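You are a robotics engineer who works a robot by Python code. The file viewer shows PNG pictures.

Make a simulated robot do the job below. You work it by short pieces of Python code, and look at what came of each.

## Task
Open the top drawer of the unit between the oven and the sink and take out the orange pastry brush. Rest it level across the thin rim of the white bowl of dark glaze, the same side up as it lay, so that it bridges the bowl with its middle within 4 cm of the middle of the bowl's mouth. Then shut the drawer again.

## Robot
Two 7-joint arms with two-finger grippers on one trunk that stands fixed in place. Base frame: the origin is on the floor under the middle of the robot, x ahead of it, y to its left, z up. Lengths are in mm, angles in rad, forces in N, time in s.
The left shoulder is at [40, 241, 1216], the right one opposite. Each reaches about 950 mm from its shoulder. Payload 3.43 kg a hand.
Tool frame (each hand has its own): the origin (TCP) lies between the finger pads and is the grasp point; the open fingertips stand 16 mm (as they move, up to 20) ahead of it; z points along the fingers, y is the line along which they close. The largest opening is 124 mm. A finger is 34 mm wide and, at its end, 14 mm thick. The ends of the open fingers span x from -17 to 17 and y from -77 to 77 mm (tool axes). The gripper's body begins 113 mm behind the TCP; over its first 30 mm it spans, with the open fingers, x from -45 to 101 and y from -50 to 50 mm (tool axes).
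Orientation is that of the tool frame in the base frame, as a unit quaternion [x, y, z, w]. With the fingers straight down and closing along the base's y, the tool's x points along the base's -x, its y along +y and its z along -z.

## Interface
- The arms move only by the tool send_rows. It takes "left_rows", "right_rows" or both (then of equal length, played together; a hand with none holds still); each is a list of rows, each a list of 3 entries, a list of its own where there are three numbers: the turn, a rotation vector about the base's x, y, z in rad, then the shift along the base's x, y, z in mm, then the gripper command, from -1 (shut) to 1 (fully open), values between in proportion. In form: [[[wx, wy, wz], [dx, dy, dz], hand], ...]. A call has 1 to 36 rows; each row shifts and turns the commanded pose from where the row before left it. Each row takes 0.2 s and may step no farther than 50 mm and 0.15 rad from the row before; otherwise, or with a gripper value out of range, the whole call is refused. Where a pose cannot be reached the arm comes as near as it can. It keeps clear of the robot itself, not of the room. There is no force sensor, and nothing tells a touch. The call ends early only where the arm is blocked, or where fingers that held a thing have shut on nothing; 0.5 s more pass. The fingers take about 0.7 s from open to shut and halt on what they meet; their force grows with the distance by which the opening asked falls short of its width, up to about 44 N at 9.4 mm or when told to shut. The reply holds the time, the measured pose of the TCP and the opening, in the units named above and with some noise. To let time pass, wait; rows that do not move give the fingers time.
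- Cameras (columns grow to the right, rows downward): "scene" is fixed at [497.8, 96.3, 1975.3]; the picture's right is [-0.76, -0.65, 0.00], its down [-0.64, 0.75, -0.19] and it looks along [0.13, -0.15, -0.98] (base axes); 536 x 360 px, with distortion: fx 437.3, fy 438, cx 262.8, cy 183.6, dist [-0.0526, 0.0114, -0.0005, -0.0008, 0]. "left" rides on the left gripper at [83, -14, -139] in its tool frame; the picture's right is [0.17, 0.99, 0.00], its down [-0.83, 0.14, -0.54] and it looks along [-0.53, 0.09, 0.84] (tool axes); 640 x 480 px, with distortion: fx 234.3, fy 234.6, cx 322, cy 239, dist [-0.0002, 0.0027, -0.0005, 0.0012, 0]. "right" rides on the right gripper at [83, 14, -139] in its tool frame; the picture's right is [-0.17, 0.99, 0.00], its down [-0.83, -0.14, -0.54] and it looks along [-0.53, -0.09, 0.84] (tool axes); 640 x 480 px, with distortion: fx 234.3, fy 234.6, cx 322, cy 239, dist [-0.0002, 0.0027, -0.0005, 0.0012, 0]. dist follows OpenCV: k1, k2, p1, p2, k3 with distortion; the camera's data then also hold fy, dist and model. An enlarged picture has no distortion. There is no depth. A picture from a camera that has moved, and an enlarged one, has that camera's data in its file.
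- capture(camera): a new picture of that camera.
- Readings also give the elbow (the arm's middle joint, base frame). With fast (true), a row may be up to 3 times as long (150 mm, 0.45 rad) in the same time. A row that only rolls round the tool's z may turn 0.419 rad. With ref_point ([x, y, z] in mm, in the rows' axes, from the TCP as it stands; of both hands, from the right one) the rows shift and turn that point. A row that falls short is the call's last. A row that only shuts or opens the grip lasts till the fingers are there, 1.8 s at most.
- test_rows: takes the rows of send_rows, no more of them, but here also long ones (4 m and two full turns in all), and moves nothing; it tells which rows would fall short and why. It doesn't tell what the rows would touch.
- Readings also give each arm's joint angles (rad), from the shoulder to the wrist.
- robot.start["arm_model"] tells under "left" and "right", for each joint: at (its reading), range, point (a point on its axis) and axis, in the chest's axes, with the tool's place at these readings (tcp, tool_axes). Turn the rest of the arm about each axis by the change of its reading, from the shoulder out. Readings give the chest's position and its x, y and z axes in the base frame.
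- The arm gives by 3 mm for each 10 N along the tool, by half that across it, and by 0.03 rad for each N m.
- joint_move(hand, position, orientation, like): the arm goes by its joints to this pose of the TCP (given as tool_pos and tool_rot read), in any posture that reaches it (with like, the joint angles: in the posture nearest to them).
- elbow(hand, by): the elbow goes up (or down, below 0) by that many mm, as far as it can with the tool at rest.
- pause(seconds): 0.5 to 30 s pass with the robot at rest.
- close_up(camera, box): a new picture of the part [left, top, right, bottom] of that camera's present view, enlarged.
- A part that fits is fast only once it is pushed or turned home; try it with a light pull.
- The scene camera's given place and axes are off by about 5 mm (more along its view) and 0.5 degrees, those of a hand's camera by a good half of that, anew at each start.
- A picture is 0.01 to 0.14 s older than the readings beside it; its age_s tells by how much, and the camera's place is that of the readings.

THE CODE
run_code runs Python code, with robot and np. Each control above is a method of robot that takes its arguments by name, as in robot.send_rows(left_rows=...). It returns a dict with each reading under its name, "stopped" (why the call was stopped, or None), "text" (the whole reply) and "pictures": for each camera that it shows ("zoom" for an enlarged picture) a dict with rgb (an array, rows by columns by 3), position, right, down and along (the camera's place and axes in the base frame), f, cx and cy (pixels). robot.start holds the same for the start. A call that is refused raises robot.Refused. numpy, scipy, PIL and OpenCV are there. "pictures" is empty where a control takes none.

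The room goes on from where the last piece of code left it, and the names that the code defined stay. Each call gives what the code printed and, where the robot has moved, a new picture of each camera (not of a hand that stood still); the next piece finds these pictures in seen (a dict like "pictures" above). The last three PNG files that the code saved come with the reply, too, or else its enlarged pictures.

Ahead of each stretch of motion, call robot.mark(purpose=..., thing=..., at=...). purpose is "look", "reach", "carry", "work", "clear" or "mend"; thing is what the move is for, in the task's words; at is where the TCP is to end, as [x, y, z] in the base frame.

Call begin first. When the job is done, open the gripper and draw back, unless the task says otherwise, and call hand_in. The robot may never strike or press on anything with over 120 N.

Request:
begin()

```text
The code runs in /workdir/runs/start0.
time: 0.0
left_tool_pos: [388.0, 149.1, 1128.3]
left_tool_rot: [-0.001, 1.0, 0.0, 0.001]
left_grip_width: 124.0
left_joint angles: [1.855, 0.745, -1.408, 2.133, -1.962, 2.18, -2.464]
left_elbow: [317.4, 465.8, 1302.5]
right_tool_pos: [323.6, -104.5, 1214.8]
right_tool_rot: [0.0, 1.0, 0.001, -0.001]
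right_grip_width: 123.7
right_joint angles: [2.063, 0.616, -1.325, 2.119, -1.73, 2.227, -2.309]
right_elbow: [315.5, -431.2, 1371.3]
chest position: [-0.4, 0.0, 1215.7]
chest axes: [[1.0, 0.0, 0.0], [0.0, 1.0, 0.0], [0.0, 0.0, 1.0]]
at 0 s; pictures: scene, right, left
```

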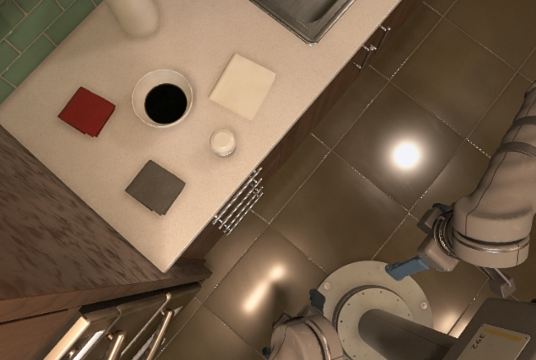

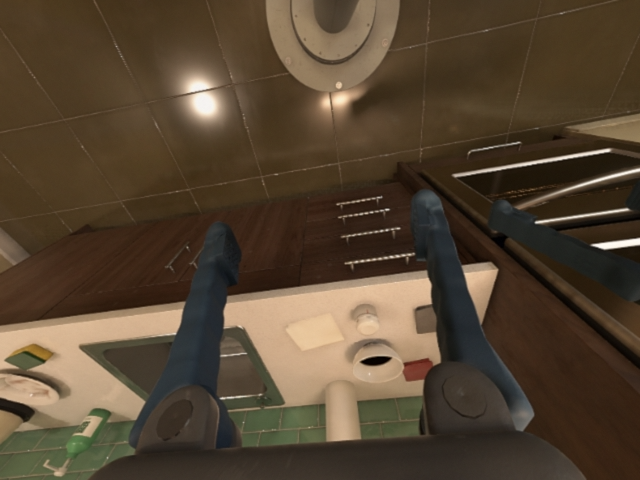

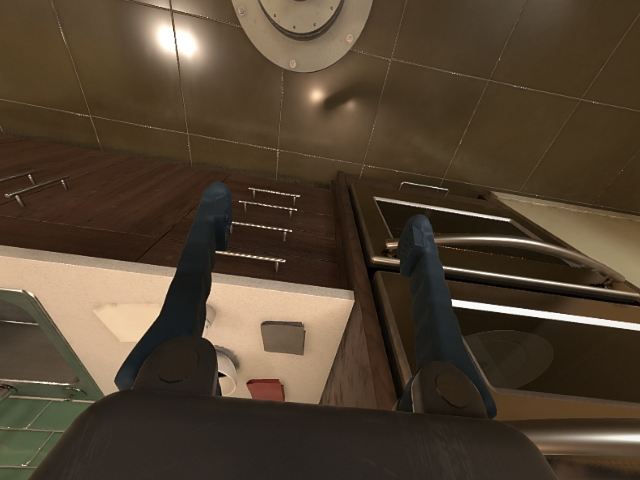

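```python
import json
s=robot.start
print(s.keys())
for k,v in s['pictures'].items():
    print(k,{a:(b if a!='rgb' else b.shape) for a,b in v.items()})
print(json.dumps(s['arm_model'],default=lambda o:o.tolist())[:5000])
from PIL import Image
for k,v in s['pictures'].items():
    im=Image.fromarray(v['rgb']); im.resize((im.width*2,im.height*2),Image.LANCZOS).save(f'{k}0.png')
```

```text
dict_keys(['stopped', 'text', 'time', 'left_tool_pos', 'left_tool_rot', 'left_grip_width', 'left_joint angles', 'left_elbow', 'right_tool_pos', 'right_tool_rot', 'right_grip_width', 'right_joint angles', 'right_elbow', 'chest position', 'chest axes', 'pictures', 'arm_model'])
scene {'position': array([ 497.8,   96.3, 1975.3]), 'right': array([-0.7608, -0.649 ,  0.    ]), 'down': array([-0.6368,  0.7464, -0.1931]), 'along': array([ 0.1253, -0.1469, -0.9812]), 'f': 437.3, 'cx': 262.8, 'cy': 183.6, 'fy': 438.0, 'dist': array([-0.0526,  0.0114, -0.0005, -0.0008,  0.    ]), 'model': 'radial', 'age_s': 0.027, 'rgb': (360, 536, 3)}
right {'position': array([ 238.4,  -90.6, 1354. ]), 'right': array([0.1667, 0.9861, 0.0025]), 'down': array([ 0.8311, -0.1419,  0.5377]), 'along': array([ 0.5306, -0.0876, -0.8431]), 'f': 234.3, 'cx': 322.0, 'cy': 239.0, 'fy': 234.6, 'dist': array([-0.0002,  0.0027, -0.0005,  0.0012,  0.    ]), 'model': 'radial', 'age_s': 0.047, 'rgb': (480, 640, 3)}
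left {'position': array([ 305.9,  135. , 1268.4]), 'right': array([-1.667e-01,  9.860e-01, -7.000e-04]), 'down': array([0.8307, 0.1409, 0.5387]), 'along': array([ 0.5312,  0.0892, -0.8425]), 'f': 234.3, 'cx': 322.0, 'cy': 239.0, 'fy': 234.6, 'dist': array([-0.0002,  0.0027, -0.0005,  0.0012,  0.    ]), 'model': 'radial', 'age_s': 0.044, 'rgb': (480, 640, 3)}
{"left": {"at": [1.85546, 0.74595, -1.40918, 2.13314, -1.9621, 2.17904, -2.46475], "range": [[-1.15192, 2.96706], [-0.40143, 2.56563], [-2.56563, 2.56563], [0.03491, 2.51327], [-2.86234, 2.86234], [-2.86234, 2.86234], [-3.00197, 3.00197]], "point": [[40.0, 168.3, 0.0], [40.0, 241.2, 0.0], [117.5, 315.8, 22.7], [316.9, 467.2, 86.2], [359.3, 369.2, 116.5], [388.6, 148.6, 157.2], [388.6, 148.5, 102.2]], "axis": [[0.0, -1.0, 0.0], [-0.2808, 0.0, 0.9598], [-0.7049, -0.6787, -0.2063], [0.382, -0.1181, -0.9166], [-0.1298, 0.9751, -0.1798], [0.5414, 0.6769, 0.4987], [0.0008, 0.0016, 1.0]], "slides": [false, false, false, false, false, false, false], "tcp": [388.4, 148.2, -87.8], "tool_axes": [[-1.0, -0.0021, 0.0008], [-0.0021, 1.0, -0.0016], [-0.0008, -0.0016, -1.0]]}, "right": {"at": [2.06246, 0.61628, -1.32401, 2.11831, -1.72997, 2.22652, -2.30977], "range": [[-1.15192, 2.96706], [-0.40143, 2.56563], [-2.56563, 2.56563], [0.03491, 2.51327], [-2.86234, 2.86234], [-2.86234, 2.86234], [-3.00197, 3.00197]], "point": [[40.0, -168.4, 0.0], [40.0, -241.3, 0.0], [119.0, -304.8, 42.3], [315.3, -428.2, 156.1], [335.2, -326.8, 196.5], [323.7, -105.9, 243.8], [323.6, -105.7, 188.8]], "axis": [[0.0, -1.0, 0.0], [0.4722, 0.0, -0.8815], [0.7194, -0.578, 0.3853], [-0.5823, -0.1993, 0.7882], [-0.051, 0.9765, 0.2092], [-0.6394, 0.5855, -0.4984], [-0.0009, 0.0021, -1.0]], "slides": [false, false, false, false, false, false, false], "tcp": [323.5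, -105.3, -1.2], "tool_axes": [[-1.0, 0.0019, 0.0009], [0.0019, 1.0, 0.0021], [-0.0009, 0.0021, -1.0]]}}
at 0 s; pictures: scene0.png, right0.png, left0.png
```

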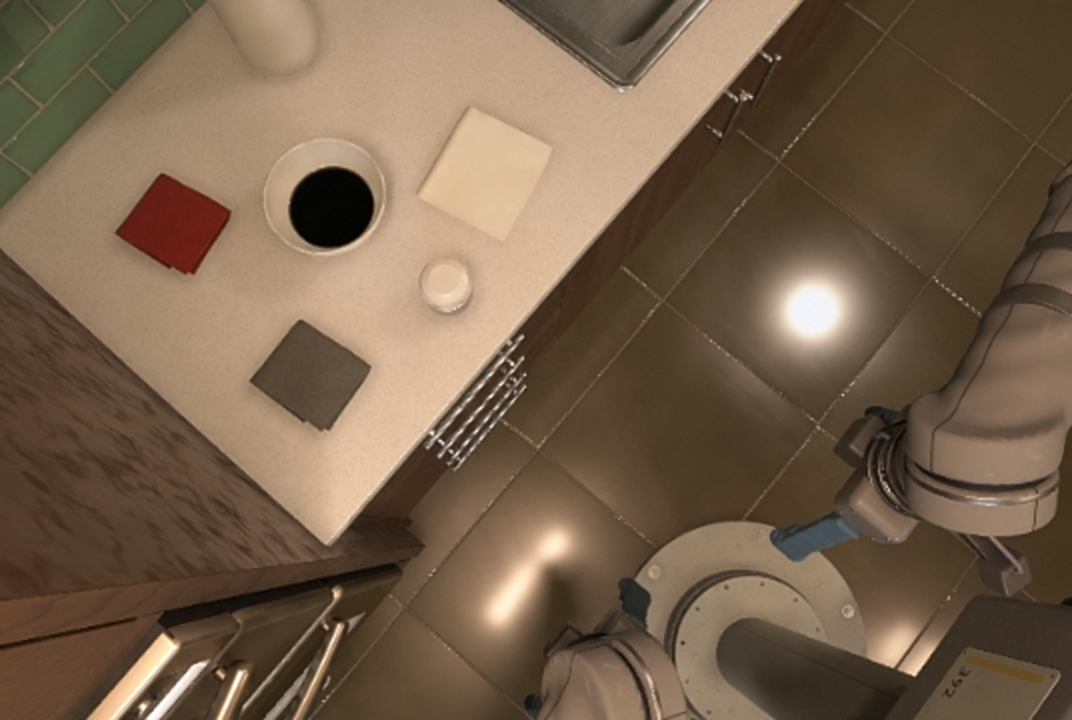

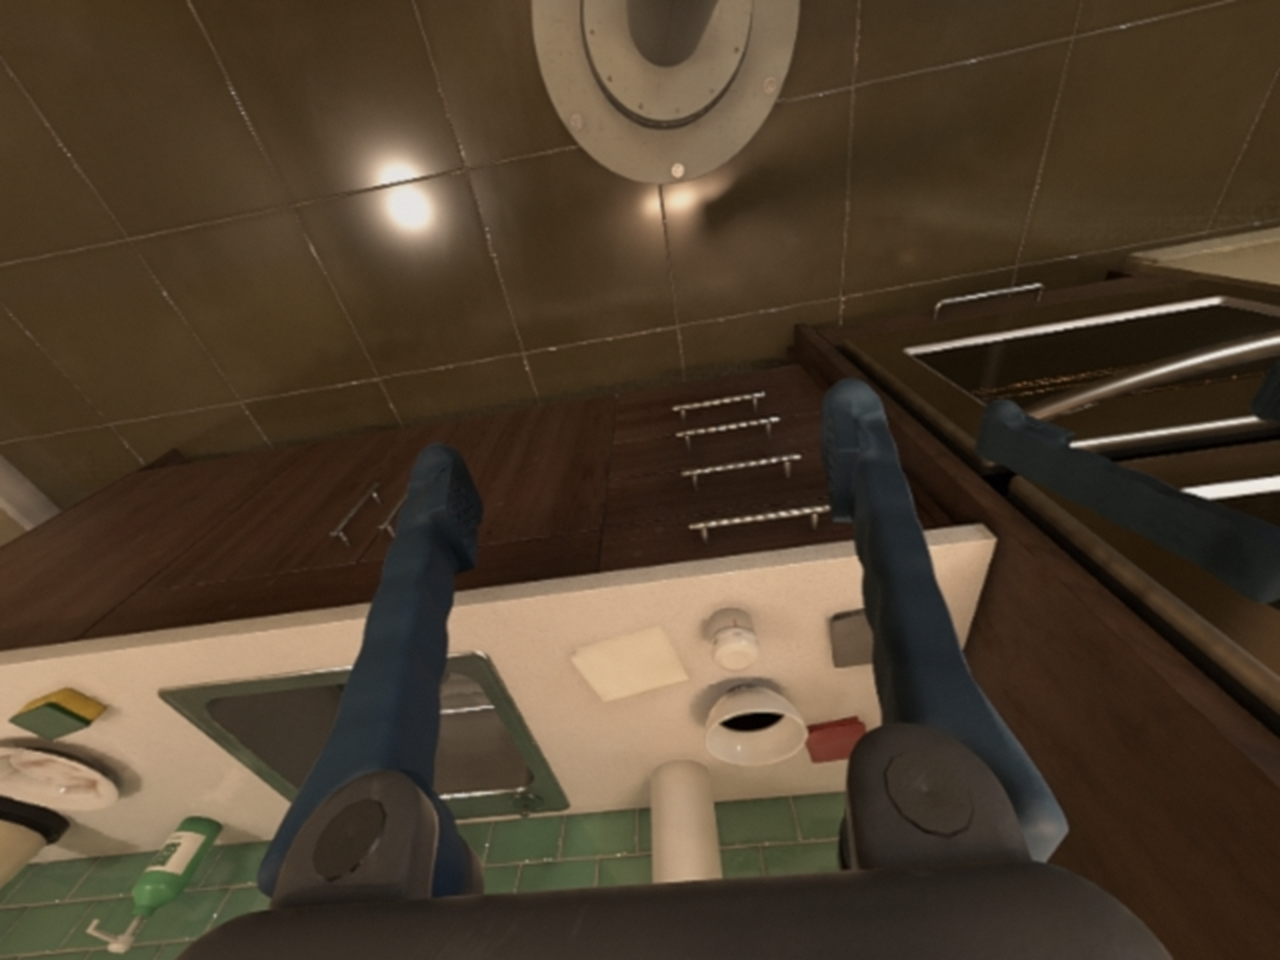

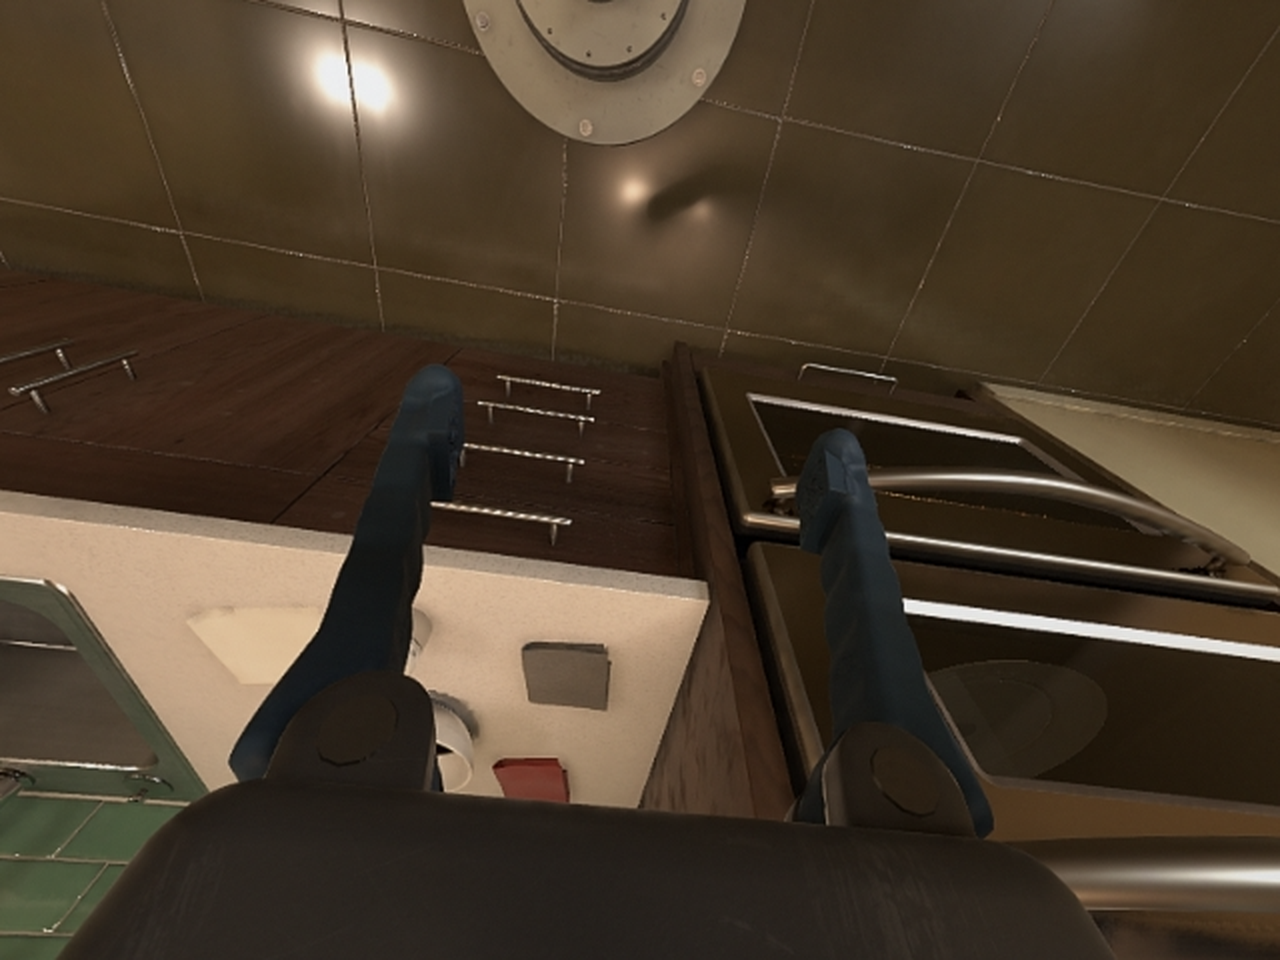

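```python
import cv2
from scipy.spatial.transform import Rotation as Rot
def K(p): return np.array([[p['f'],0,p['cx']],[0,p.get('fy',p['f']),p['cy']],[0,0,1.]])
def D(p):
    d=p.get('dist',None)
    return np.zeros(5) if d is None else np.array(d,float)
def Rm(p): return np.array([p['right'],p['down'],p['along']],float)
def ray(p,u,v):
    n=cv2.undistortPoints(np.array([[[u,v]]],float),K(p),D(p))[0,0]
    d=Rm(p).T@np.array([n[0],n[1],1]); return np.array(p['position'],float),d/np.linalg.norm(d)
def proj(p,X):
    X=np.atleast_2d(np.array(X,float)); c=(X-p['position'])@Rm(p).T
    return cv2.projectPoints(c,np.zeros(3),np.zeros(3),K(p),D(p))[0][:,0,:]
def onz(p,u,v,z):
    o,d=ray(p,u,v); return o+d*(z-o[2])/d[2]
def onx(p,u,v,x):
    o,d=ray(p,u,v); return o+d*(x-o[0])/d[0]
def tri(*obs):
    A=np.zeros((3,3));b=np.zeros(3);rs=[ray(*o) for o in obs]
    for o,d in rs:
        M=np.eye(3)-np.outer(d,d);A+=M;b+=M@o
    X=np.linalg.solve(A,b)
    return X.round(1),[round(float(np.linalg.norm(np.cross(X-o,d))),1) for o,d in rs]
def zoom(cam,box,name=None):
    r=robot.close_up(camera=cam,box=box); p=r['pictures']['zoom']
    if name: Image.fromarray(p['rgb']).save(name+'.png')
    return p
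np.set_printoptions(suppress=True,precision=3)
P0=s['pictures']
zs=zoom('scene',[190,150,290,250],'zs')
zr=zoom('right',[330,190,440,290],'zr')
zl=zoom('left',[200,180,310,290],'zl')
for z in (zs,zr,zl): print({a:(b if a!='rgb' else b.shape) for a,b in z.items()})
```

```text
{'position': array([ 497.8,   96.3, 1975.3]), 'right': array([-0.761, -0.649,  0.   ]), 'down': array([-0.637,  0.746, -0.193]), 'along': array([ 0.125, -0.147, -0.981]), 'f': 1561.8, 'cx': 349.5, 'cy': 119.8, 'age_s': 0.027, 'rgb': (357, 536, 3)}
{'position': array([ 238.4,  -90.6, 1354. ]), 'right': array([0.167, 0.986, 0.003]), 'down': array([ 0.831, -0.142,  0.538]), 'along': array([ 0.531, -0.088, -0.843]), 'f': 1126.0, 'cx': 17.7, 'cy': 234.9, 'age_s': 0.047, 'rgb': (480, 640, 3)}
{'position': array([ 305.9,  135. , 1268.4]), 'right': array([-0.167,  0.986, -0.001]), 'down': array([0.831, 0.141, 0.539]), 'along': array([ 0.531,  0.089, -0.843]), 'f': 1022.4, 'cx': 612.7, 'cy': 257.0, 'age_s': 0.044, 'rgb': (480, 640, 3)}
at 0 s; pictures: zs.png, zr.png, zl.png
```

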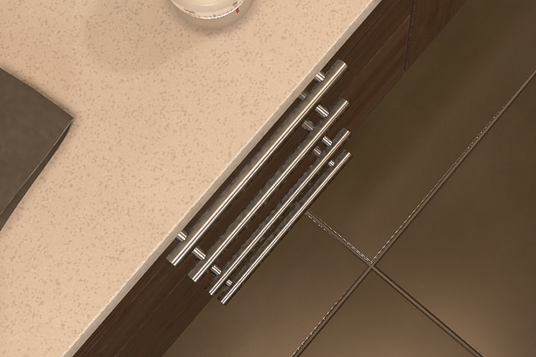

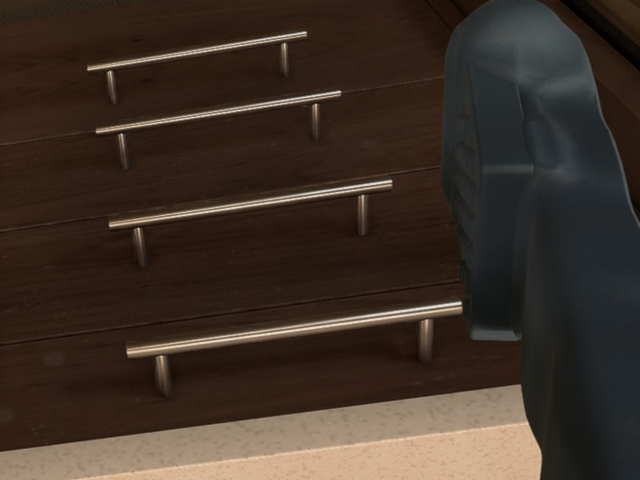

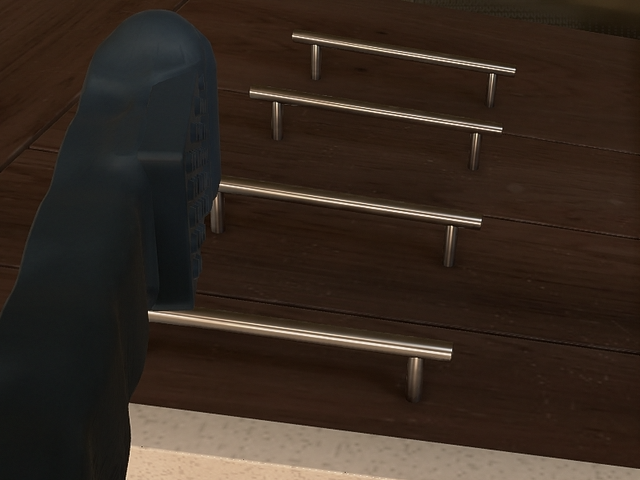

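```python
print('top R end',tri((zs,342,64),(zr,127,352)))
print('top L end',tri((zs,172,262),(zl,452,354),(zr,464,308)))
print('top L post', tri((zl,417,350),(zr,426,313)))
print('top L post base', tri((zl,414,399),(zr,425,358)))
print('2 L end',tri((zs,195,279),(zl,482,222),(zr,392,184)))
print('2 R end',tri((zs,345,103),(zr,109,224)))
print('3 L end',tri((zs,212,293),(zl,503,130),(zr,341,94)))
print('3 R end',tri((zs,348,132),(zl,250,92),(zr,96,131)))
print('4 L end',tri((zs,223,302),(zl,516,71),(zr,307,34)))
print('4 R end',tri((zs,350,154),(zl,292,37),(zr,87,69)))
print('corner',tri((P0['scene'],165,272),(P0['right'],498,270),(P0['left'],354.5,300)))
bs=zoom('scene',[110,50,260,170],'bs')
br=zoom('right',[330,295,430,395],'br')
bl=zoom('left',[190,280,370,410],'bl')
```

```text
top R end (array([ 677.3, -101.1,  811.8]), [6.2, 6.2])
top L end (array([673.9, 100.3, 814.1]), [10.3, 5.0, 5.6])
top L post (array([675.5,  84.9, 810.5]), [0.7, 0.7])
top L post base (array([711.7,  85.5, 809.9]), [0.2, 0.2])
2 L end (array([672.4,  99.2, 669.3]), [11.8, 6.9, 5.0])
2 R end (array([ 675.3, -101.9,  667. ]), [6.6, 6.6])
3 L end (array([671.4,  98.9, 525.7]), [12.9, 8.3, 4.8])
3 R end (array([ 678.3, -101.8,  510.7]), [11.1, 5.6, 5.6])
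4 L end (array([672.1,  98.7, 400.6]), [14.0, 9.0, 5.2])
4 R end (array([ 677.3, -102.2,  387.8]), [12.1, 6.9, 5.3])
corner (array([666.7, 259.5, 922.1]), [8.9, 3.4, 6.0])
at 0 s; pictures: bs.png, br.png, bl.png
```

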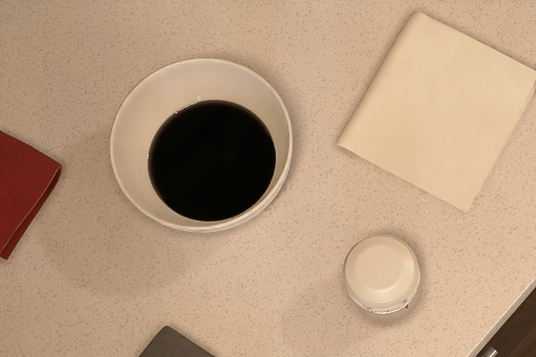

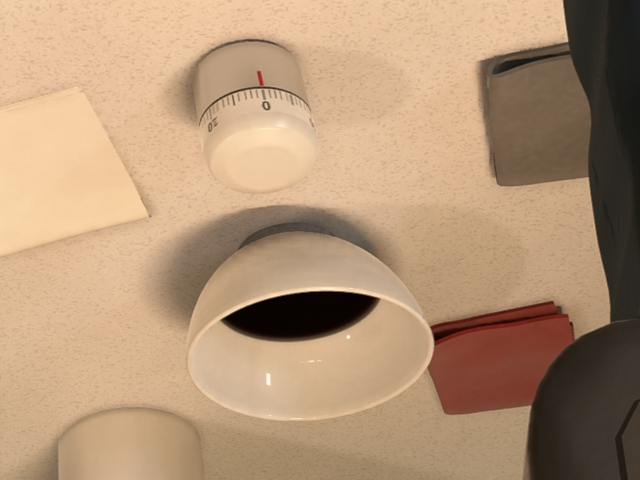

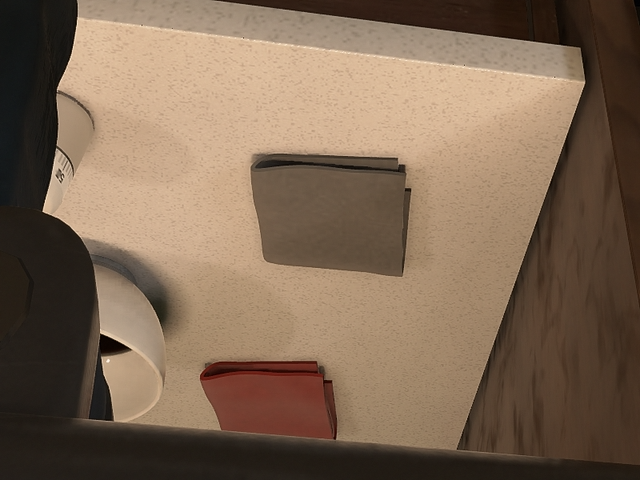

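```python
from scipy.optimize import least_squares
AM=s['arm_model']; CH=np.array([0,0,1216.])
def fk(h,q,full=False):
    m=AM[h]; R=np.eye(3); t=np.zeros(3); pts=[]
    for i in range(7):
        a=np.array(m['axis'][i]);a=a/np.linalg.norm(a);p=np.array(m['point'][i])
        pts.append(R@p+t+CH)
        Ri=Rot.from_rotvec(a*(q[i]-m['at'][i])).as_matrix()
        t=R@(p-Ri@p)+t; R=R@Ri
    P=R@np.array(m['tcp'])+t+CH; T=R@np.array(m['tool_axes']).T
    return (P,T,np.array(pts)) if full else (P,T)
def ik(h,P,T,q0,w=1.0):
    rg=np.array(AM[h]['range']); q0=np.clip(q0,rg[:,0]+.021,rg[:,1]-.021)
    def f(q):
        p,t=fk(h,q); return np.r_[p-P,300*Rot.from_matrix(t@T.T).as_rotvec(),w*(q-q0)]
    r=least_squares(f,q0,bounds=(rg[:,0]+.02,rg[:,1]-.02)); return r.x,np.linalg.norm(r.fun[:6])
def frame(z,y):
    z=np.array(z,float);z/=np.linalg.norm(z);y=np.array(y,float);y-=z*(y@z);y/=np.linalg.norm(y)
    return np.c_[np.cross(y,z),y,z]
for n,ob in {'2L':((zl,482,222),(zr,392,184)),'3L':((zl,503,130),(zr,341,94)),'3R':((zl,250,92),(zr,96,131)),'4L':((zl,516,71),(zr,307,34)),'4R':((zl,292,37),(zr,87,69)),
  'corner':((bl,585,82),(P0['right'],498,270)),'cornerlow':((bl,581,47),(P0['right'],490.5,262)),'grey':((bl,264,260),(br,497,185))}.items(): print(n,tri(*ob))
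print(onx(zr,127,352,675.5),onx(zl,452,354,675.5))
# bowl rim
rs=[(110,145),(200,58),(292,140),(205,232),(135,85),(268,85),(135,205),(268,203)]
rr=[(188,358),(320,288),(433,343),(300,420),(225,312),(385,297),(220,403),(390,397)]
def circ(par,obs):
    out=[]
    for p,pts in obs:
        for u,v in pts:
            X=onz(p,u,v,par[2]); out.append(np.hypot(*(X[:2]-par[:2]))-par[3])
    return out
r=least_squares(circ,[935,-50,1000,72],args=([(bs,rs),(br,rr)],)); print(r.x,r.fun)
qL=np.array(s['left_joint angles'])
for sg in (1,-1):
  for th in (30,40):
    a=np.radians(th);T=frame([np.cos(a),0,-np.sin(a)],[0,0,sg]);q=qL
    for x in (620,675,500,400,320):
        q,e=ik('left',np.array([x,10,810.]),T,q); print(sg,th,x,q,round(e,1),fk('left',q,True)[2][3])
```

```text
2L (array([674.4, 105.7, 664. ]), [0.5, 0.5])
3L (array([676.8, 106.6, 512.8]), [0.3, 0.3])
3R (array([678.3, -96.2, 510.3]), [0.1, 0.1])
4L (array([678.4, 107.1, 383.2]), [0.1, 0.1])
4R (array([680.6, -97. , 380.4]), [0.4, 0.4])
corner (array([670.8, 267. , 917.3]), [1.0, 1.0])
cornerlow (array([671.9, 268.4, 886. ]), [0.5, 0.5])
grey (array([878.6,  83.5, 923.4]), [1.3, 1.3])
[675.5   -95.182 810.785] [675.5   104.553 808.716]
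[945.971 -49.677 982.133  74.3  ] [-2.591  5.438  2.885 -2.857  3.415  4.422 -6.108  0.767 -5.596  0.511
  5.097 -1.283 -2.764  2.914 -6.238  1.99 ]
1 30 620 [ 1.708 -0.163 -2.546  1.59  -2.842  1.299 -2.649] 44.7 [ 398.842  164.625 1239.386]
1 30 675 [ 1.65  -0.128 -2.546  1.414 -2.842  1.158 -2.689] 33.3 [ 402.058  177.293 1218.836]
1 30 500 [ 1.799 -0.332 -2.546  1.917 -2.842  1.602 -2.482] 55.8 [ 377.669  105.333 1267.943]
1 30 400 [ 1.818 -0.381 -2.511  2.12  -2.842  1.724 -2.385] 67.9 [ 369.223   87.813 1273.123]
1 30 320 [ 1.782 -0.381 -2.401  2.25  -2.842  1.89  -2.422] 92.7 [ 369.645   85.349 1263.155]
1 40 620 [ 1.726 -0.086 -2.546  1.644 -2.842  1.165 -2.618] 6.9 [ 403.084  192.23  1246.826]
1 40 675 [ 1.68  -0.066 -2.539  1.467 -2.798  1.027 -2.677] 0.0 [ 405.027  199.557 1230.127]
1 40 500 [ 1.806 -0.227 -2.546  1.951 -2.842  1.434 -2.474] 24.8 [ 389.275  141.689 1273.299]
1 40 400 [ 1.832 -0.381 -2.539  2.152 -2.842  1.609 -2.305] 29.1 [ 368.786   88.473 1277.256]
1 40 320 [ 1.769 -0.381 -2.419  2.267 -2.842  1.812 -2.375] 52.0 [ 370.453   85.725 1258.505]
-1 30 620 [ 1.708 -0.163 -2.546  1.59  -2.842  1.299  0.493] 44.7 [ 398.855  164.692 1239.416]
-1 30 675 [ 1.65  -0.127 -2.546  1.414 -2.842  1.158  0.453] 33.3 [ 402.07   177.362 1218.87 ]
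-1 30 500 [ 1.799 -0.332 -2.546  1.917 -2.842  1.602  0.66 ] 55.8 [ 377.686  105.388 1267.976]
-1 30 400 [ 1.818 -0.381 -2.511  2.12  -2.842  1.724  0.757] 67.9 [ 369.219   87.817 1273.156]
-1 30 320 [ 1.782 -0.381 -2.401  2.25  -2.842  1.89   0.72 ] 92.7 [ 369.642   85.351 1263.18 ]
-1 40 620 [ 1.726 -0.086 -2.546  1.645 -2.842  1.165  0.523] 7.0 [ 403.092  192.304 1246.847]
-1 40 675 [ 1.68  -0.066 -2.539  1.467 -2.798  1.027  0.464] 0.0 [ 405.036  199.642 1230.143]
-1 40 500 [ 1.806 -0.227 -2.546  1.951 -2.842  1.434  0.668] 24.8 [ 389.291  141.762 1273.327]
-1 40 400 [ 1.832 -0.381 -2.539  2.152 -2.842  1.609  0.837] 29.2 [ 368.78    88.476 1277.3  ]
-1 40 320 [ 1.769 -0.381 -2.419  2.267 -2.842  1.812  0.766] 52.0 [ 370.45    85.728 1258.542]
at 0 s; pictures: none, as the robot has not moved
```

```python
def pose(r,h): return np.array(r[h+'_tool_pos'],float),Rot.from_quat(r[h+'_tool_rot']).as_matrix()
def longrows(P,T,wps):
    rows=[]
    for (P2,T2,g) in wps:
        rows.append([Rot.from_matrix(T2@T.T).as_rotvec().tolist(),(np.array(P2,float)-P).tolist(),g]);P=np.array(P2,float);T=T2
    return rows
PL,TL=pose(s,'left');PR,TR=pose(s,'right')
def Th(th,sg,yaw=0):
    a=np.radians(th);T=frame([np.cos(a),0,-np.sin(a)],[0,0,sg])
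    return Rot.from_rotvec(np.array([np.sin(a),0,np.cos(a)])*np.radians(yaw)).as_matrix()@T
for h,(P,T0) in (('left',(PL,TL)),('right',(PR,TR))):
  for sg in (1,-1):
    for th,yaw in ((35,0),(35,25)):
      T=Th(th,sg,yaw*(-1 if h=='left' else 1))
      rows=longrows(P,T0,[(np.array([675,5,810])-70*T[:,2],T,0),([675,5,810],T,0),([340,5,810],T,0)])
      try:
        r=robot.test_rows(**{h+'_rows':rows}); print(h,sg,th,yaw,r['text'])
      except Exception as e: print(h,sg,th,e)
print(r.keys())
```

```text
left 1 35 0 left hand would fall short: row 1, 2, 3 (row 1: joint 3, 5 at its end (1 is at the shoulder); short by 11.0 mm and 0.052 rad; another posture of the arm reaches the last pose)
left 1 35 25 left hand would fall short: row 1, 2, 3 (row 1: joint 5 at its end (1 is at the shoulder); short by 115.0 mm and 0.611 rad; another posture of the arm reaches the last pose)
left -1 35 0 left hand would fall short: row 1, 2, 3 (row 1: joint 3, 5 at its end (1 is at the shoulder); short by 64.0 mm and 0.314 rad; another posture of the arm reaches the last pose)
left -1 35 25 left hand would fall short: row 1, 2, 3 (row 1: joint 5 at its end (1 is at the shoulder); short by 62.0 mm and 0.279 rad; another posture of the arm reaches the last pose)
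right 1 35 0 right hand would fall short: row 1, 2, 3 (row 1: joint 3, 5 at its end (1 is at the shoulder); short by 30.0 mm and 0.122 rad; another posture of the arm reaches the last pose)
right 1 35 25 right hand would fall short: row 1, 2, 3 (row 1: joint 5 at its end (1 is at the shoulder); short by 84.0 mm and 0.297 rad; another posture of the arm reaches the last pose)
right -1 35 0 right hand would fall short: row 1, 2, 3 (row 1: joint 3, 5 at its end (1 is at the shoulder); short by 8.0 mm and 0.035 rad; another posture of the arm reaches the last pose)
right -1 35 25 right hand would fall short: row 1, 2, 3 (row 1: joint 3, 5 at its end (1 is at the shoulder); short by 127.0 mm and 0.541 rad; another posture of the arm reaches the last pose)
dict_keys(['stopped', 'text', 'right hand would fall short', 'pictures'])
at 0 s; pictures: scene
```

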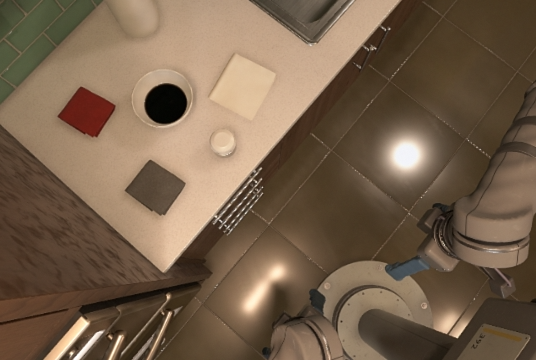

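```python
rng=np.random.default_rng(0)
def margin(h,q):
    rg=np.array(AM[h]['range']);return np.minimum(q-rg[:,0],rg[:,1]-q)
def sols(h,P,T,n=40):
    rg=np.array(AM[h]['range']);out=[]
    for i in range(n):
        q,e=ik(h,np.array(P,float),T,rng.uniform(rg[:,0],rg[:,1]),w=.05)
        if e<.5: out.append(q)
    return out
import time;t0=time.time()
for x in (675,350):
  for sg in (1,):
    S=sols('left',[x,5,810],Th(35,sg))
    S.sort(key=lambda q:(q[5]>0,q[2]))
    print(x,sg)
    for q in S: print(q.round(2),fk('left',q,True)[2][3].round(),margin('left',q).min().round(2))
print(time.time()-t0)
```

```text
675 1
[ 1.65 -0.08 -2.55  1.47  0.83 -1.14  1.13] [ 405.  194. 1217.] 0.02
[ 1.22  0.23 -1.86  1.47  0.6  -1.4   0.6 ] [ 379.  296. 1083.] 0.63
[ 0.97  0.26 -1.49  1.47  0.44 -1.44  0.33] [ 340.  304. 1013.] 0.66
[ 0.84  0.24 -1.31  1.47  0.35 -1.43  0.18] [316. 298. 980.] 0.64
[ 0.52  0.06 -0.82  1.47  0.07 -1.34 -0.28] [240. 240. 908.] 0.46
[ 0.4  -0.09 -0.59  1.47 -0.08 -1.25 -0.53] [204. 192. 891.] 0.31
[ 0.3  -0.28 -0.35  1.47 -0.23 -1.12 -0.82] [170. 130. 891.] 0.12
[ 0.26 -0.38 -0.23  1.47 -0.3  -1.04 -0.97] [158.  98. 898.] 0.02
[ 0.26 -0.38 -0.23  1.47 -0.3  -1.04 -0.97] [158.  98. 898.] 0.02
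[ 0.78  0.22 -1.23  1.47  2.63  1.43  2.43] [304. 292. 965.] 0.23
[ 0.77  0.21 -1.21  1.47  2.62  1.42  2.42] [301. 290. 962.] 0.24
[ 0.39 -0.09 -0.58  1.47  2.37  1.24  1.91] [202. 190. 890.] 0.31
[ 0.28 -0.34 -0.27  1.47  2.29  1.07  1.65] [162. 110. 895.] 0.06
[ 0.26 -0.38 -0.23  1.47  2.29  1.04  1.62] [158.  98. 898.] 0.02
350 1
[ 1.55 -0.37 -2.55  2.21  1.43 -2.27  2.18] [ 374.   92. 1182.] 0.02
[ 0.93  0.2  -2.06  2.21  1.08 -2.78  1.63] [324. 288. 987.] 0.09
[ 0.18  0.32 -1.38  2.21  0.   -2.09  0.37] [111. 326. 865.] 0.31
[-0.12  0.22 -1.11  2.21 -0.31 -1.75 -0.04] [  9. 292. 853.] 0.31
[-0.15  0.2  -1.09  2.21 -0.34 -1.72 -0.08] [ -0. 288. 854.] 0.31
[-0.16  0.2  -1.08  2.21 -0.34 -1.71 -0.09] [ -3. 286. 854.] 0.31
[-0.18  0.19 -1.06  2.21 -0.36 -1.68 -0.11] [-10. 282. 854.] 0.31
[-0.22  0.16 -1.03  2.21 -0.4  -1.63 -0.17] [-23. 275. 855.] 0.31
[-0.24  0.15 -1.01  2.21 -0.42 -1.6  -0.2 ] [-32. 270. 857.] 0.31
[-0.37  0.06 -0.9   2.21 -0.52 -1.43 -0.37] [-74. 239. 866.] 0.31
[-0.52 -0.07 -0.78  2.21 -0.62 -1.21 -0.59] [-121.  192.  889.] 0.31
[-0.54 -0.1  -0.76  2.21 -0.64 -1.17 -0.63] [-128.  183.  894.] 0.3
[-0.59 -0.15 -0.72  2.21 -0.66 -1.1  -0.71] [-141.  165.  905.] 0.25
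[ 0.43  0.33 -1.61  2.21  1.71  2.34  2.14] [188. 332. 892.] 0.31
[ 0.42  0.33 -1.6   2.21  1.71  2.33  2.14] [184. 332. 890.] 0.31
[ 0.07  0.29 -1.29  2.21  1.73  1.98  2.07] [ 76. 318. 858.] 0.31
[-0.    0.27 -1.22  2.21  1.74  1.89  2.05] [ 50. 309. 855.] 0.31
[-0.3   0.11 -0.96  2.21  1.78  1.53  1.97] [-50. 257. 860.] 0.31
[-0.57 -0.13 -0.73  2.21  1.87  1.13  1.85] [-135.  173.  900.] 0.27
[-0.73 -0.32 -0.62  2.21  1.98  0.87  1.72] [-169.  107.  945.] 0.08
[-0.77 -0.38 -0.59  2.21  2.02  0.8   1.68] [-174.   89.  959.] 0.02
[-0.77 -0.38 -0.59  2.21  2.02  0.8   1.68] [-174.   89.  959.] 0.02
17.98500967025757
at 0 s; pictures: none, as the robot has not moved
```

```python
H=np.array([675.5,5,810.])
T=Th(30,1)
for back in (90,):
 for like in ([0.7,0.26,-1.4,1.8,0.3,-1.6,0.2],[0.4,0.2,-1.1,1.8,0.,-1.5,-0.1]):
    pre=H-back*T[:,2]
    q1,e=ik('left',pre,T,np.array(like),w=1); print(pre,q1,e)
    for f in np.linspace(0,1,11):
        P,TT,pts=fk('left',qL+(q1-qL)*f,True)
        d=(pre-PL)/np.linalg.norm(pre-PL)
        print(round(f,1),P.round(),TT[:,2].round(2),'cam',(P+TT@[83,-14,-139]).round(),'elb',pts[3].round(),'dev',np.linalg.norm(np.cross(P-PL,d)).round())
print('oven handle',tri((P0['left'],388,244),(P0['scene'],170,313)))
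```

```text
[597.558   5.    855.   ] [ 0.714  0.302 -1.277  1.81   0.29  -1.719  0.271] 0.0008933866721666398
0.0 [ 388.  148. 1128.] [-0. -0. -1.] cam [ 305.  134. 1268.] elb [ 317.  467. 1302.] dev 1.0
0.1 [ 386.   67. 1104.] [-0.09 -0.27 -0.96] cam [ 317.   88. 1250.] elb [ 335.  454. 1272.] dev 70.0
0.2 [ 374.  -16. 1105.] [-0.21 -0.56 -0.8 ] cam [ 329.   40. 1250.] elb [ 348.  440. 1239.] dev 150.0
0.3 [ 372.  -89. 1130.] [-0.26 -0.8  -0.54] cam [ 353.    1. 1264.] elb [ 357.  427. 1204.] dev 224.0
0.4 [ 395. -141. 1167.] [-0.2  -0.95 -0.22] cam [ 396.  -21. 1276.] elb [ 362.  412. 1167.] dev 279.0
0.5 [ 446. -166. 1193.] [ 0.   -1.    0.06] cam [ 455.  -22. 1269.] elb [ 361.  398. 1129.] dev 309.0
0.6 [ 518. -164. 1188.] [ 0.3  -0.93  0.21] cam [ 514.   -6. 1229.] elb [ 355.  383. 1091.] dev 310.0
0.7 [ 587. -138. 1141.] [ 0.62 -0.77  0.19] cam [ 553.   20. 1157.] elb [ 344.  368. 1053.] dev 277.0
0.8 [ 631.  -96. 1056.] [ 0.85 -0.53  0.01] cam [ 558.   49. 1067.] elb [ 328.  353. 1017.] dev 209.0
0.9 [635. -46. 953.] [ 0.93 -0.27 -0.25] cam [527.  72. 980.] elb [307. 337. 982.] dev 112.0
1.0 [598.   5. 855.] [ 0.87 -0.   -0.5 ] cam [470.  88. 912.] elb [282. 321. 951.] dev 0.0
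[597.558   5.    855.   ] [ 0.448  0.175 -0.959  1.81   0.071 -1.589 -0.087] 0.0010767560984532912
0.0 [ 388.  148. 1128.] [-0. -0. -1.] cam [ 305.  134. 1268.] elb [ 317.  467. 1302.] dev 1.0
0.1 [ 385.   62. 1105.] [-0.09 -0.28 -0.95] cam [ 316.   87. 1250.] elb [ 338.  450. 1266.] dev 76.0
0.2 [ 372.  -26. 1108.] [-0.21 -0.57 -0.79] cam [ 324.   39. 1249.] elb [ 354.  433. 1225.] dev 161.0
0.3 [ 366. -101. 1138.] [-0.28 -0.82 -0.51] cam [ 341.    0. 1263.] elb [ 362.  415. 1181.] dev 239.0
0.4 [ 384. -152. 1184.] [-0.23 -0.96 -0.16] cam [ 377.  -21. 1280.] elb [ 363.  397. 1134.] dev 297.0
0.5 [ 433. -173. 1221.] [-0.04 -0.99  0.16] cam [ 430.  -22. 1281.] elb [ 356.  378. 1088.] dev 328.0
0.6 [ 506. -165. 1226.] [ 0.27 -0.9   0.35] cam [ 490.   -5. 1251.] elb [ 342.  359. 1042.] dev 330.0
0.7 [ 582. -134. 1183.] [ 0.61 -0.72  0.35] cam [ 536.   22. 1184.] elb [320. 339. 999.] dev 298.0
0.8 [ 633.  -90. 1093.] [ 0.86 -0.48  0.15] cam [ 551.   50. 1092.] elb [291. 320. 959.] dev 231.0
0.9 [640. -41. 975.] [ 0.96 -0.23 -0.17] cam [527.  73. 995.] elb [255. 300. 924.] dev 128.0
1.0 [598.   5. 855.] [ 0.87  0.   -0.5 ] cam [470.  88. 912.] elb [214. 280. 895.] dev 0.0
oven handle (array([609.2, 350.5, 769.8]), [6.5, 6.5])
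at 0 s; pictures: none, as the robot has not moved
```

```python
T=Th(30,1);pre=H-70*T[:,2]
qf,_=ik('left',pre,T,np.array([0.7,0.3,-1.28,1.8,0.3,-1.7,0.27]))
def cost(qm,frac,q6):
    out=[]
    Pm,Tm=fk('left',qm)
    out+=list((Pm-(PL+(pre-PL)*frac))*1.0)
    for f in (.25,.5,.75):
        P,_=fk('left',qL+(qm-qL)*f); out+=list((P-(PL+(Pm-PL)*f))*.7)
    out+=list(60*Rot.from_matrix(Tm@T.T).as_rotvec())
    out+=[300*(qm[5]-q6)]
    out+=list(40*(qm-qf))
    return np.array(out)
for frac,q6 in ((.6,-.6),(.7,-.9)):
    r=least_squares(cost,(qL+3*qf)/4,args=(frac,q6));qm=r.x;print(qm)
    for f in np.linspace(0,1,9):
        P,TT,pts=fk('left',qL+(qm-qL)*f,True)
        d=(pre-PL)/np.linalg.norm(pre-PL)
        print(round(f,2),P.round(),TT[:,2].round(2),TT[:,0].round(2),'cam',(P+TT@[83,-14,-139]).round(),'elb',pts[3].round(),'dev',np.linalg.norm(np.cross(P-PL,d)).round())
    print('remaining turn',Rot.from_matrix(T@TT.T).as_rotvec())
    q=qm
    for f in np.linspace(0,1,9)[1:]:
        q,e=ik('left',P+(pre-P)*f,Rot.from_rotvec(Rot.from_matrix(T@TT.T).as_rotvec()*f).as_matrix()@TT,q);print('  ',q.round(2),round(e,1),fk('left',q,True)[2][3].round())
```

```text
[ 1.365  0.94  -2.052  2.077 -1.06  -0.55   0.976]
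0.0 [ 388.  148. 1128.] [-0. -0. -1.] [-1. -0.  0.] cam [ 305.  134. 1268.] elb [ 317.  467. 1302.] dev 1.0
0.12 [ 408.  114. 1086.] [-0.01 -0.17 -0.99] [-0.95 -0.3   0.06] cam [ 334.  100. 1230.] elb [ 317.  474. 1281.] dev 19.0
0.25 [ 420.   77. 1051.] [-0.02 -0.36 -0.93] [-0.79 -0.57  0.24] cam [ 366.   70. 1204.] elb [ 315.  481. 1261.] dev 44.0
0.38 [ 429.   43. 1024.] [-0.02 -0.55 -0.84] [-0.48 -0.73  0.49] cam [ 404.   52. 1185.] elb [ 312.  487. 1241.] dev 68.0
0.5 [ 440.   15. 1006.] [ 0.02 -0.71 -0.7 ] [-0.07 -0.7   0.71] cam [ 447.   55. 1164.] elb [ 307.  494. 1222.] dev 85.0
0.62 [457.  -0. 994.] [ 0.1  -0.83 -0.55] [ 0.38 -0.48  0.79] cam [ 487.   79. 1132.] elb [ 300.  501. 1203.] dev 90.0
0.75 [479.   0. 983.] [ 0.24 -0.89 -0.39] [ 0.72 -0.11  0.68] cam [ 515.  121. 1085.] elb [ 292.  508. 1185.] dev 78.0
0.88 [503.  20. 969.] [ 0.41 -0.88 -0.25] [0.87 0.29 0.39] cam [ 522.  171. 1024.] elb [ 282.  514. 1169.] dev 49.0
1.0 [523.  58. 951.] [ 0.59 -0.8  -0.14] [0.81 0.59 0.01] cam [507. 219. 958.] elb [ 270.  521. 1153.] dev 6.0
remaining turn [0.168 0.357 0.926]
   [ 1.39  0.87 -2.1   2.1  -0.71 -0.71  0.8 ] 0.0 [ 291.  503. 1154.]
   [ 1.38  0.79 -2.11  2.1  -0.45 -0.87  0.72] 0.0 [ 309.  483. 1149.]
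   [ 1.36  0.72 -2.08  2.09 -0.22 -1.03  0.68] 0.0 [ 325.  461. 1139.]
   [ 1.32  0.64 -2.03  2.06 -0.03 -1.19  0.66] 0.0 [ 338.  437. 1126.]
   [ 1.28  0.56 -1.98  2.01  0.15 -1.34  0.67] 0.0 [ 349.  411. 1111.]
   [ 1.24  0.48 -1.92  1.94  0.3  -1.47  0.68] 0.0 [ 357.  383. 1095.]
   [ 1.2   0.39 -1.85  1.85  0.44 -1.6   0.7 ] 0.0 [ 362.  354. 1079.]
   [ 1.16  0.31 -1.79  1.74  0.56 -1.7   0.73] 0.0 [ 365.  322. 1065.]
[ 1.327  0.798 -2.133  1.958 -1.028 -0.824  1.02 ]
0.0 [ 388.  148. 1128.] [-0. -0. -1.] [-1. -0.  0.] cam [ 305.  134. 1268.] elb [ 317.  467. 1302.] dev 1.0
0.12 [ 413.  105. 1083.] [-0.   -0.19 -0.98] [-0.96 -0.29  0.06] cam [ 339.   94. 1227.] elb [ 322.  469. 1281.] dev 24.0
0.25 [ 430.   59. 1044.] [-0.01 -0.39 -0.92] [-0.8  -0.55  0.25] cam [ 374.   57. 1197.] elb [ 324.  470. 1259.] dev 54.0
0.38 [ 443.   17. 1016.] [-0.01 -0.59 -0.81] [-0.5  -0.7   0.51] cam [ 415.   35. 1175.] elb [ 325.  472. 1237.] dev 82.0
0.5 [459. -14. 995.] [ 0.04 -0.75 -0.66] [-0.08 -0.66  0.75] cam [ 460.   35. 1150.] elb [ 324.  475. 1215.] dev 101.0
0.62 [479. -30. 980.] [ 0.15 -0.86 -0.49] [ 0.35 -0.41  0.84] cam [ 501.   59. 1114.] elb [ 321.  477. 1194.] dev 105.0
0.75 [504. -26. 964.] [ 0.3  -0.9  -0.32] [ 0.68 -0.03  0.73] cam [ 529.  102. 1061.] elb [ 317.  480. 1173.] dev 90.0
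0.88 [528.  -2. 946.] [ 0.48 -0.86 -0.17] [0.82 0.36 0.45] cam [534. 153. 995.] elb [ 310.  482. 1153.] dev 56.0
1.0 [543.  41. 924.] [ 0.65 -0.76 -0.05] [0.76 0.64 0.1 ] cam [516. 201. 926.] elb [ 303.  485. 1133.] dev 9.0
remaining turn [0.115 0.48  0.873]
   [ 1.32  0.75 -2.12  1.99 -0.76 -0.91  0.87] 0.0 [ 312.  473. 1128.]
   [ 1.3   0.7  -2.1   2.   -0.51 -1.01  0.78] 0.0 [ 322.  458. 1121.]
   [ 1.28  0.65 -2.06  2.   -0.29 -1.13  0.72] 0.0 [ 331.  440. 1112.]
   [ 1.25  0.59 -2.01  1.98 -0.09 -1.25  0.68] 0.0 [ 340.  421. 1102.]
   [ 1.22  0.52 -1.95  1.95  0.09 -1.37  0.67] 0.0 [ 347.  400. 1090.]
   [ 1.18  0.46 -1.88  1.9   0.26 -1.49  0.67] 0.0 [ 353.  376. 1078.]
   [ 1.15  0.39 -1.82  1.83  0.4  -1.6   0.67] 0.0 [ 357.  351. 1066.]
   [ 1.12  0.31 -1.75  1.74  0.54 -1.7   0.69] 0.0 [ 360.  325. 1055.]
at 0 s; pictures: none, as the robot has not moved
```

```python
def cost2(qm): return np.r_[cost(qm,.6,-.65),70*(qm-qf)[:3]]
qm=least_squares(cost2,(qL+3*qf)/4).x
for f in np.linspace(0,1,5):
    P,TT,pts=fk('left',qL+(qm-qL)*f,True);print(P.round(),TT[:,2].round(2),pts[3].round())
Pm,Tm=fk('left',qm);print(qm)
robot.mark(purpose='reach',thing='handle of the top drawer',at=H.tolist())
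cur=robot.joint_move(hand='left',position=Pm.tolist(),orientation=Rot.from_matrix(Tm).as_quat().tolist(),like=qm.tolist())
print(cur['text'])
P,T0=pose(cur,'left')
print(robot.test_rows(left_rows=longrows(P,T0,[(pre,T,0),(H,T,0),([450,5,810],T,0),([400,5,810],T,0),([350,5,810],T,0),([300,5,810],T,0),([260,5,810],T,0)]))['text'])
```

```text
[ 388.  148. 1128.] [-0. -0. -1.] [ 317.  467. 1302.]
[ 423.   64. 1050.] [-0.03 -0.42 -0.91] [ 319.  480. 1238.]
[ 446.   -6. 1010.] [ 0.03 -0.79 -0.62] [ 306.  493. 1178.]
[487. -17. 989.] [ 0.28 -0.92 -0.26] [ 279.  505. 1124.]
[525.  49. 948.] [ 0.65 -0.76 -0.01] [ 242.  517. 1080.]
[ 0.996  0.93  -1.708  2.04  -1.142 -0.59   0.863]
time: 4.1
left_tool_pos: [525.5, 49.3, 947.4]
left_tool_rot: [0.671, 0.236, 0.26, 0.653]
left_grip_width: 124.0
left_joint angles: [0.93, 0.935, -1.627, 2.042, -1.143, -0.539, 0.815]
left_elbow: [233.6, 520.4, 1067.2]
right_tool_pos: [323.6, -104.5, 1214.8]
right_tool_rot: [0.0, 1.0, 0.001, -0.001]
right_grip_width: 123.7
right_joint angles: [2.063, 0.616, -1.325, 2.119, -1.73, 2.227, -2.309]
right_elbow: [315.5, -431.2, 1371.3]
chest position: [-0.4, 0.0, 1215.7]
chest axes: [[1.0, 0.0, 0.0], [0.0, 1.0, 0.0], [0.0, 0.0, 1.0]]
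left hand would fall short: row 6, 7 (row 6: the arm would meet the robot's body; short by 40.0 mm and 0.0 rad; no clear posture reaches the last pose from here; it does with the tool turned by [-0.262, 0.0, -0.454] rad about the base axes)
at 4 s; pictures: scene, left
```

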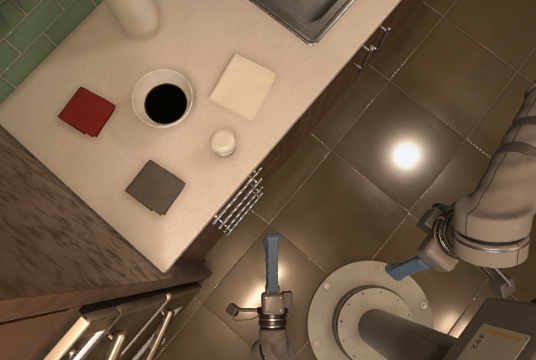

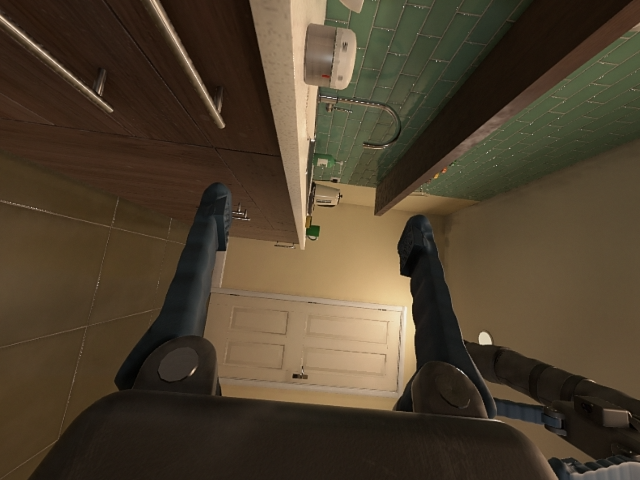

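```python
P1=dict(seen)
z1=zoom('left',[150,0,370,165],'z1')
print('R end',tri((P1['left'],222,126),(zr,127,352)))
for th,yaw,y in ((30,-15,25),(30,-22,25),(25,-25,25)):
    T=Th(th,1,yaw);Hh=np.array([675.5,y,810]);pre=Hh-70*T[:,2]
    print(th,yaw,y,robot.test_rows(left_rows=longrows(P,T0,[(pre,T,0),(Hh,T,0),([350,y,810],T,0),([250,y,810],T,0)]))['text'])
```

```text
R end (array([682.7, -95.1, 802.9]), [0.7, 0.7])
30 -15 25 left hand would fall short: row 4 (row 4: the arm would meet the robot's body; short by 37.0 mm and 0.0 rad; no clear posture reaches the last pose from here; it does with the tool turned by [-0.14, -0.175, -0.14] rad about the base axes)
30 -22 25 every row is in reach
25 -25 25 every row is in reach
at 4 s; pictures: scene, z1.png
```

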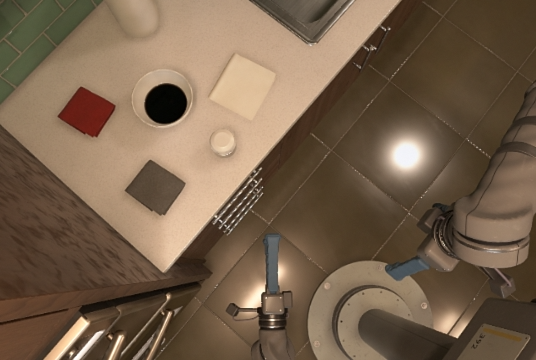

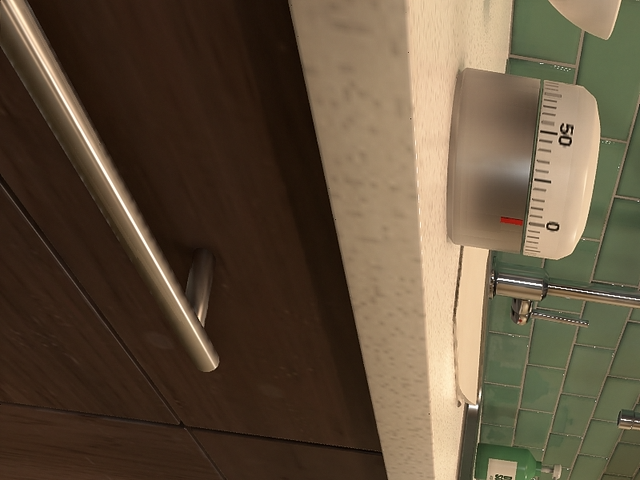

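```python
def gw(w): return float(np.clip(w/62-1,-1,1))
def ease(n):
    # trapezoid speed profile
    v=np.minimum(np.minimum(np.arange(n)+.5,n-np.arange(n)-.5),2.0); return np.cumsum(v)/v.sum()
def path(P,T,g,wps,vl=35,va=.12,blend=0,nmin=1):
    Ps=[np.array(P,float)];Ts=[T];gs=[g]
    for P2,T2,g2 in wps:
        P2=np.array(P2,float);a,A,ga=Ps[-1],Ts[-1],gs[-1]
        rv=Rot.from_matrix(T2@A.T).as_rotvec();L=max(np.linalg.norm(P2-a)/vl,np.linalg.norm(rv)/va,.05);m=max(2,int(round(L*20)))
        for f in np.linspace(0,1,m+1)[1:]:
            Ps.append(a+(P2-a)*f);Ts.append(Rot.from_rotvec(rv*f).as_matrix()@A);gs.append(ga+(g2-ga)*f)
    Ps=np.array(Ps);N=len(Ps)-1
    if blend:
        Q=Ps.copy();k=int(blend*20)
        for i in range(N+1):
            j=min(k,i,N-i);Q[i]=Ps[i-j:i+j+1].mean(0)
        Ps=Q
    n=nmin
    while np.diff(np.r_[0,ease(n)]).max()*N/20>1.0: n+=1
    from scipy.spatial.transform import Slerp
    sl=Slerp(np.arange(N+1),Rot.from_matrix(np.array(Ts)))
    out=[]
    for f in np.clip(ease(n)*N,0,N):
        out.append((np.array([np.interp(f,np.arange(N+1),Ps[:,k]) for k in range(3)]),sl(f).as_matrix(),float(np.interp(f,np.arange(N+1),gs))))
    return longrows(Ps[0],T,out)
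CMD={'left':[*pose(cur,'left'),1.0],'right':[*pose(cur,'right'),1.0]}
def brief(r,h):
    print('t',r['time'],'stopped',r['stopped'],h,r[h+'_tool_pos'],r[h+'_tool_rot'],'w',r[h+'_grip_width'],r[h+'_joint angles'],'elbow',r[h+'_elbow'])
def go(h,wps,test=False,**k):
    global cur
    rows=path(*CMD[h],wps,**k)
    t=robot.test_rows(**{h+'_rows':rows[:36]})['text']
    if test or 'every row' not in t or len(rows)>36:
        print('NOT MOVED',len(rows),t);return False
    cur=robot.send_rows(**{h+'_rows':rows}); brief(cur,h)
    if cur['stopped']: print(cur['text']);CMD[h]=[*pose(cur,h),wps[-1][2]];return False
    CMD[h]=[np.array(wps[-1][0],float),wps[-1][1],wps[-1][2]];return True
def grip(h,g):
    global cur
    cur=robot.send_rows(**{h+'_rows':[[[0,0,0],[0,0,0],g]]});CMD[h][2]=g;brief(cur,h)
TH=Th(28,1,-22);H=np.array([680,25,805.]);pre=H-55*TH[:,2]
go('left',[(pre,TH,gw(40))])
```

```text
t 6.2 stopped None left [635.0, 45.3, 829.8] [0.665, 0.523, 0.241, 0.476] w 40.1 [1.058, 0.609, -1.71, 1.758, 0.03, -0.902, 0.452] elbow [315.4, 427.8, 1054.1]
at 6 s; pictures: scene, left
```

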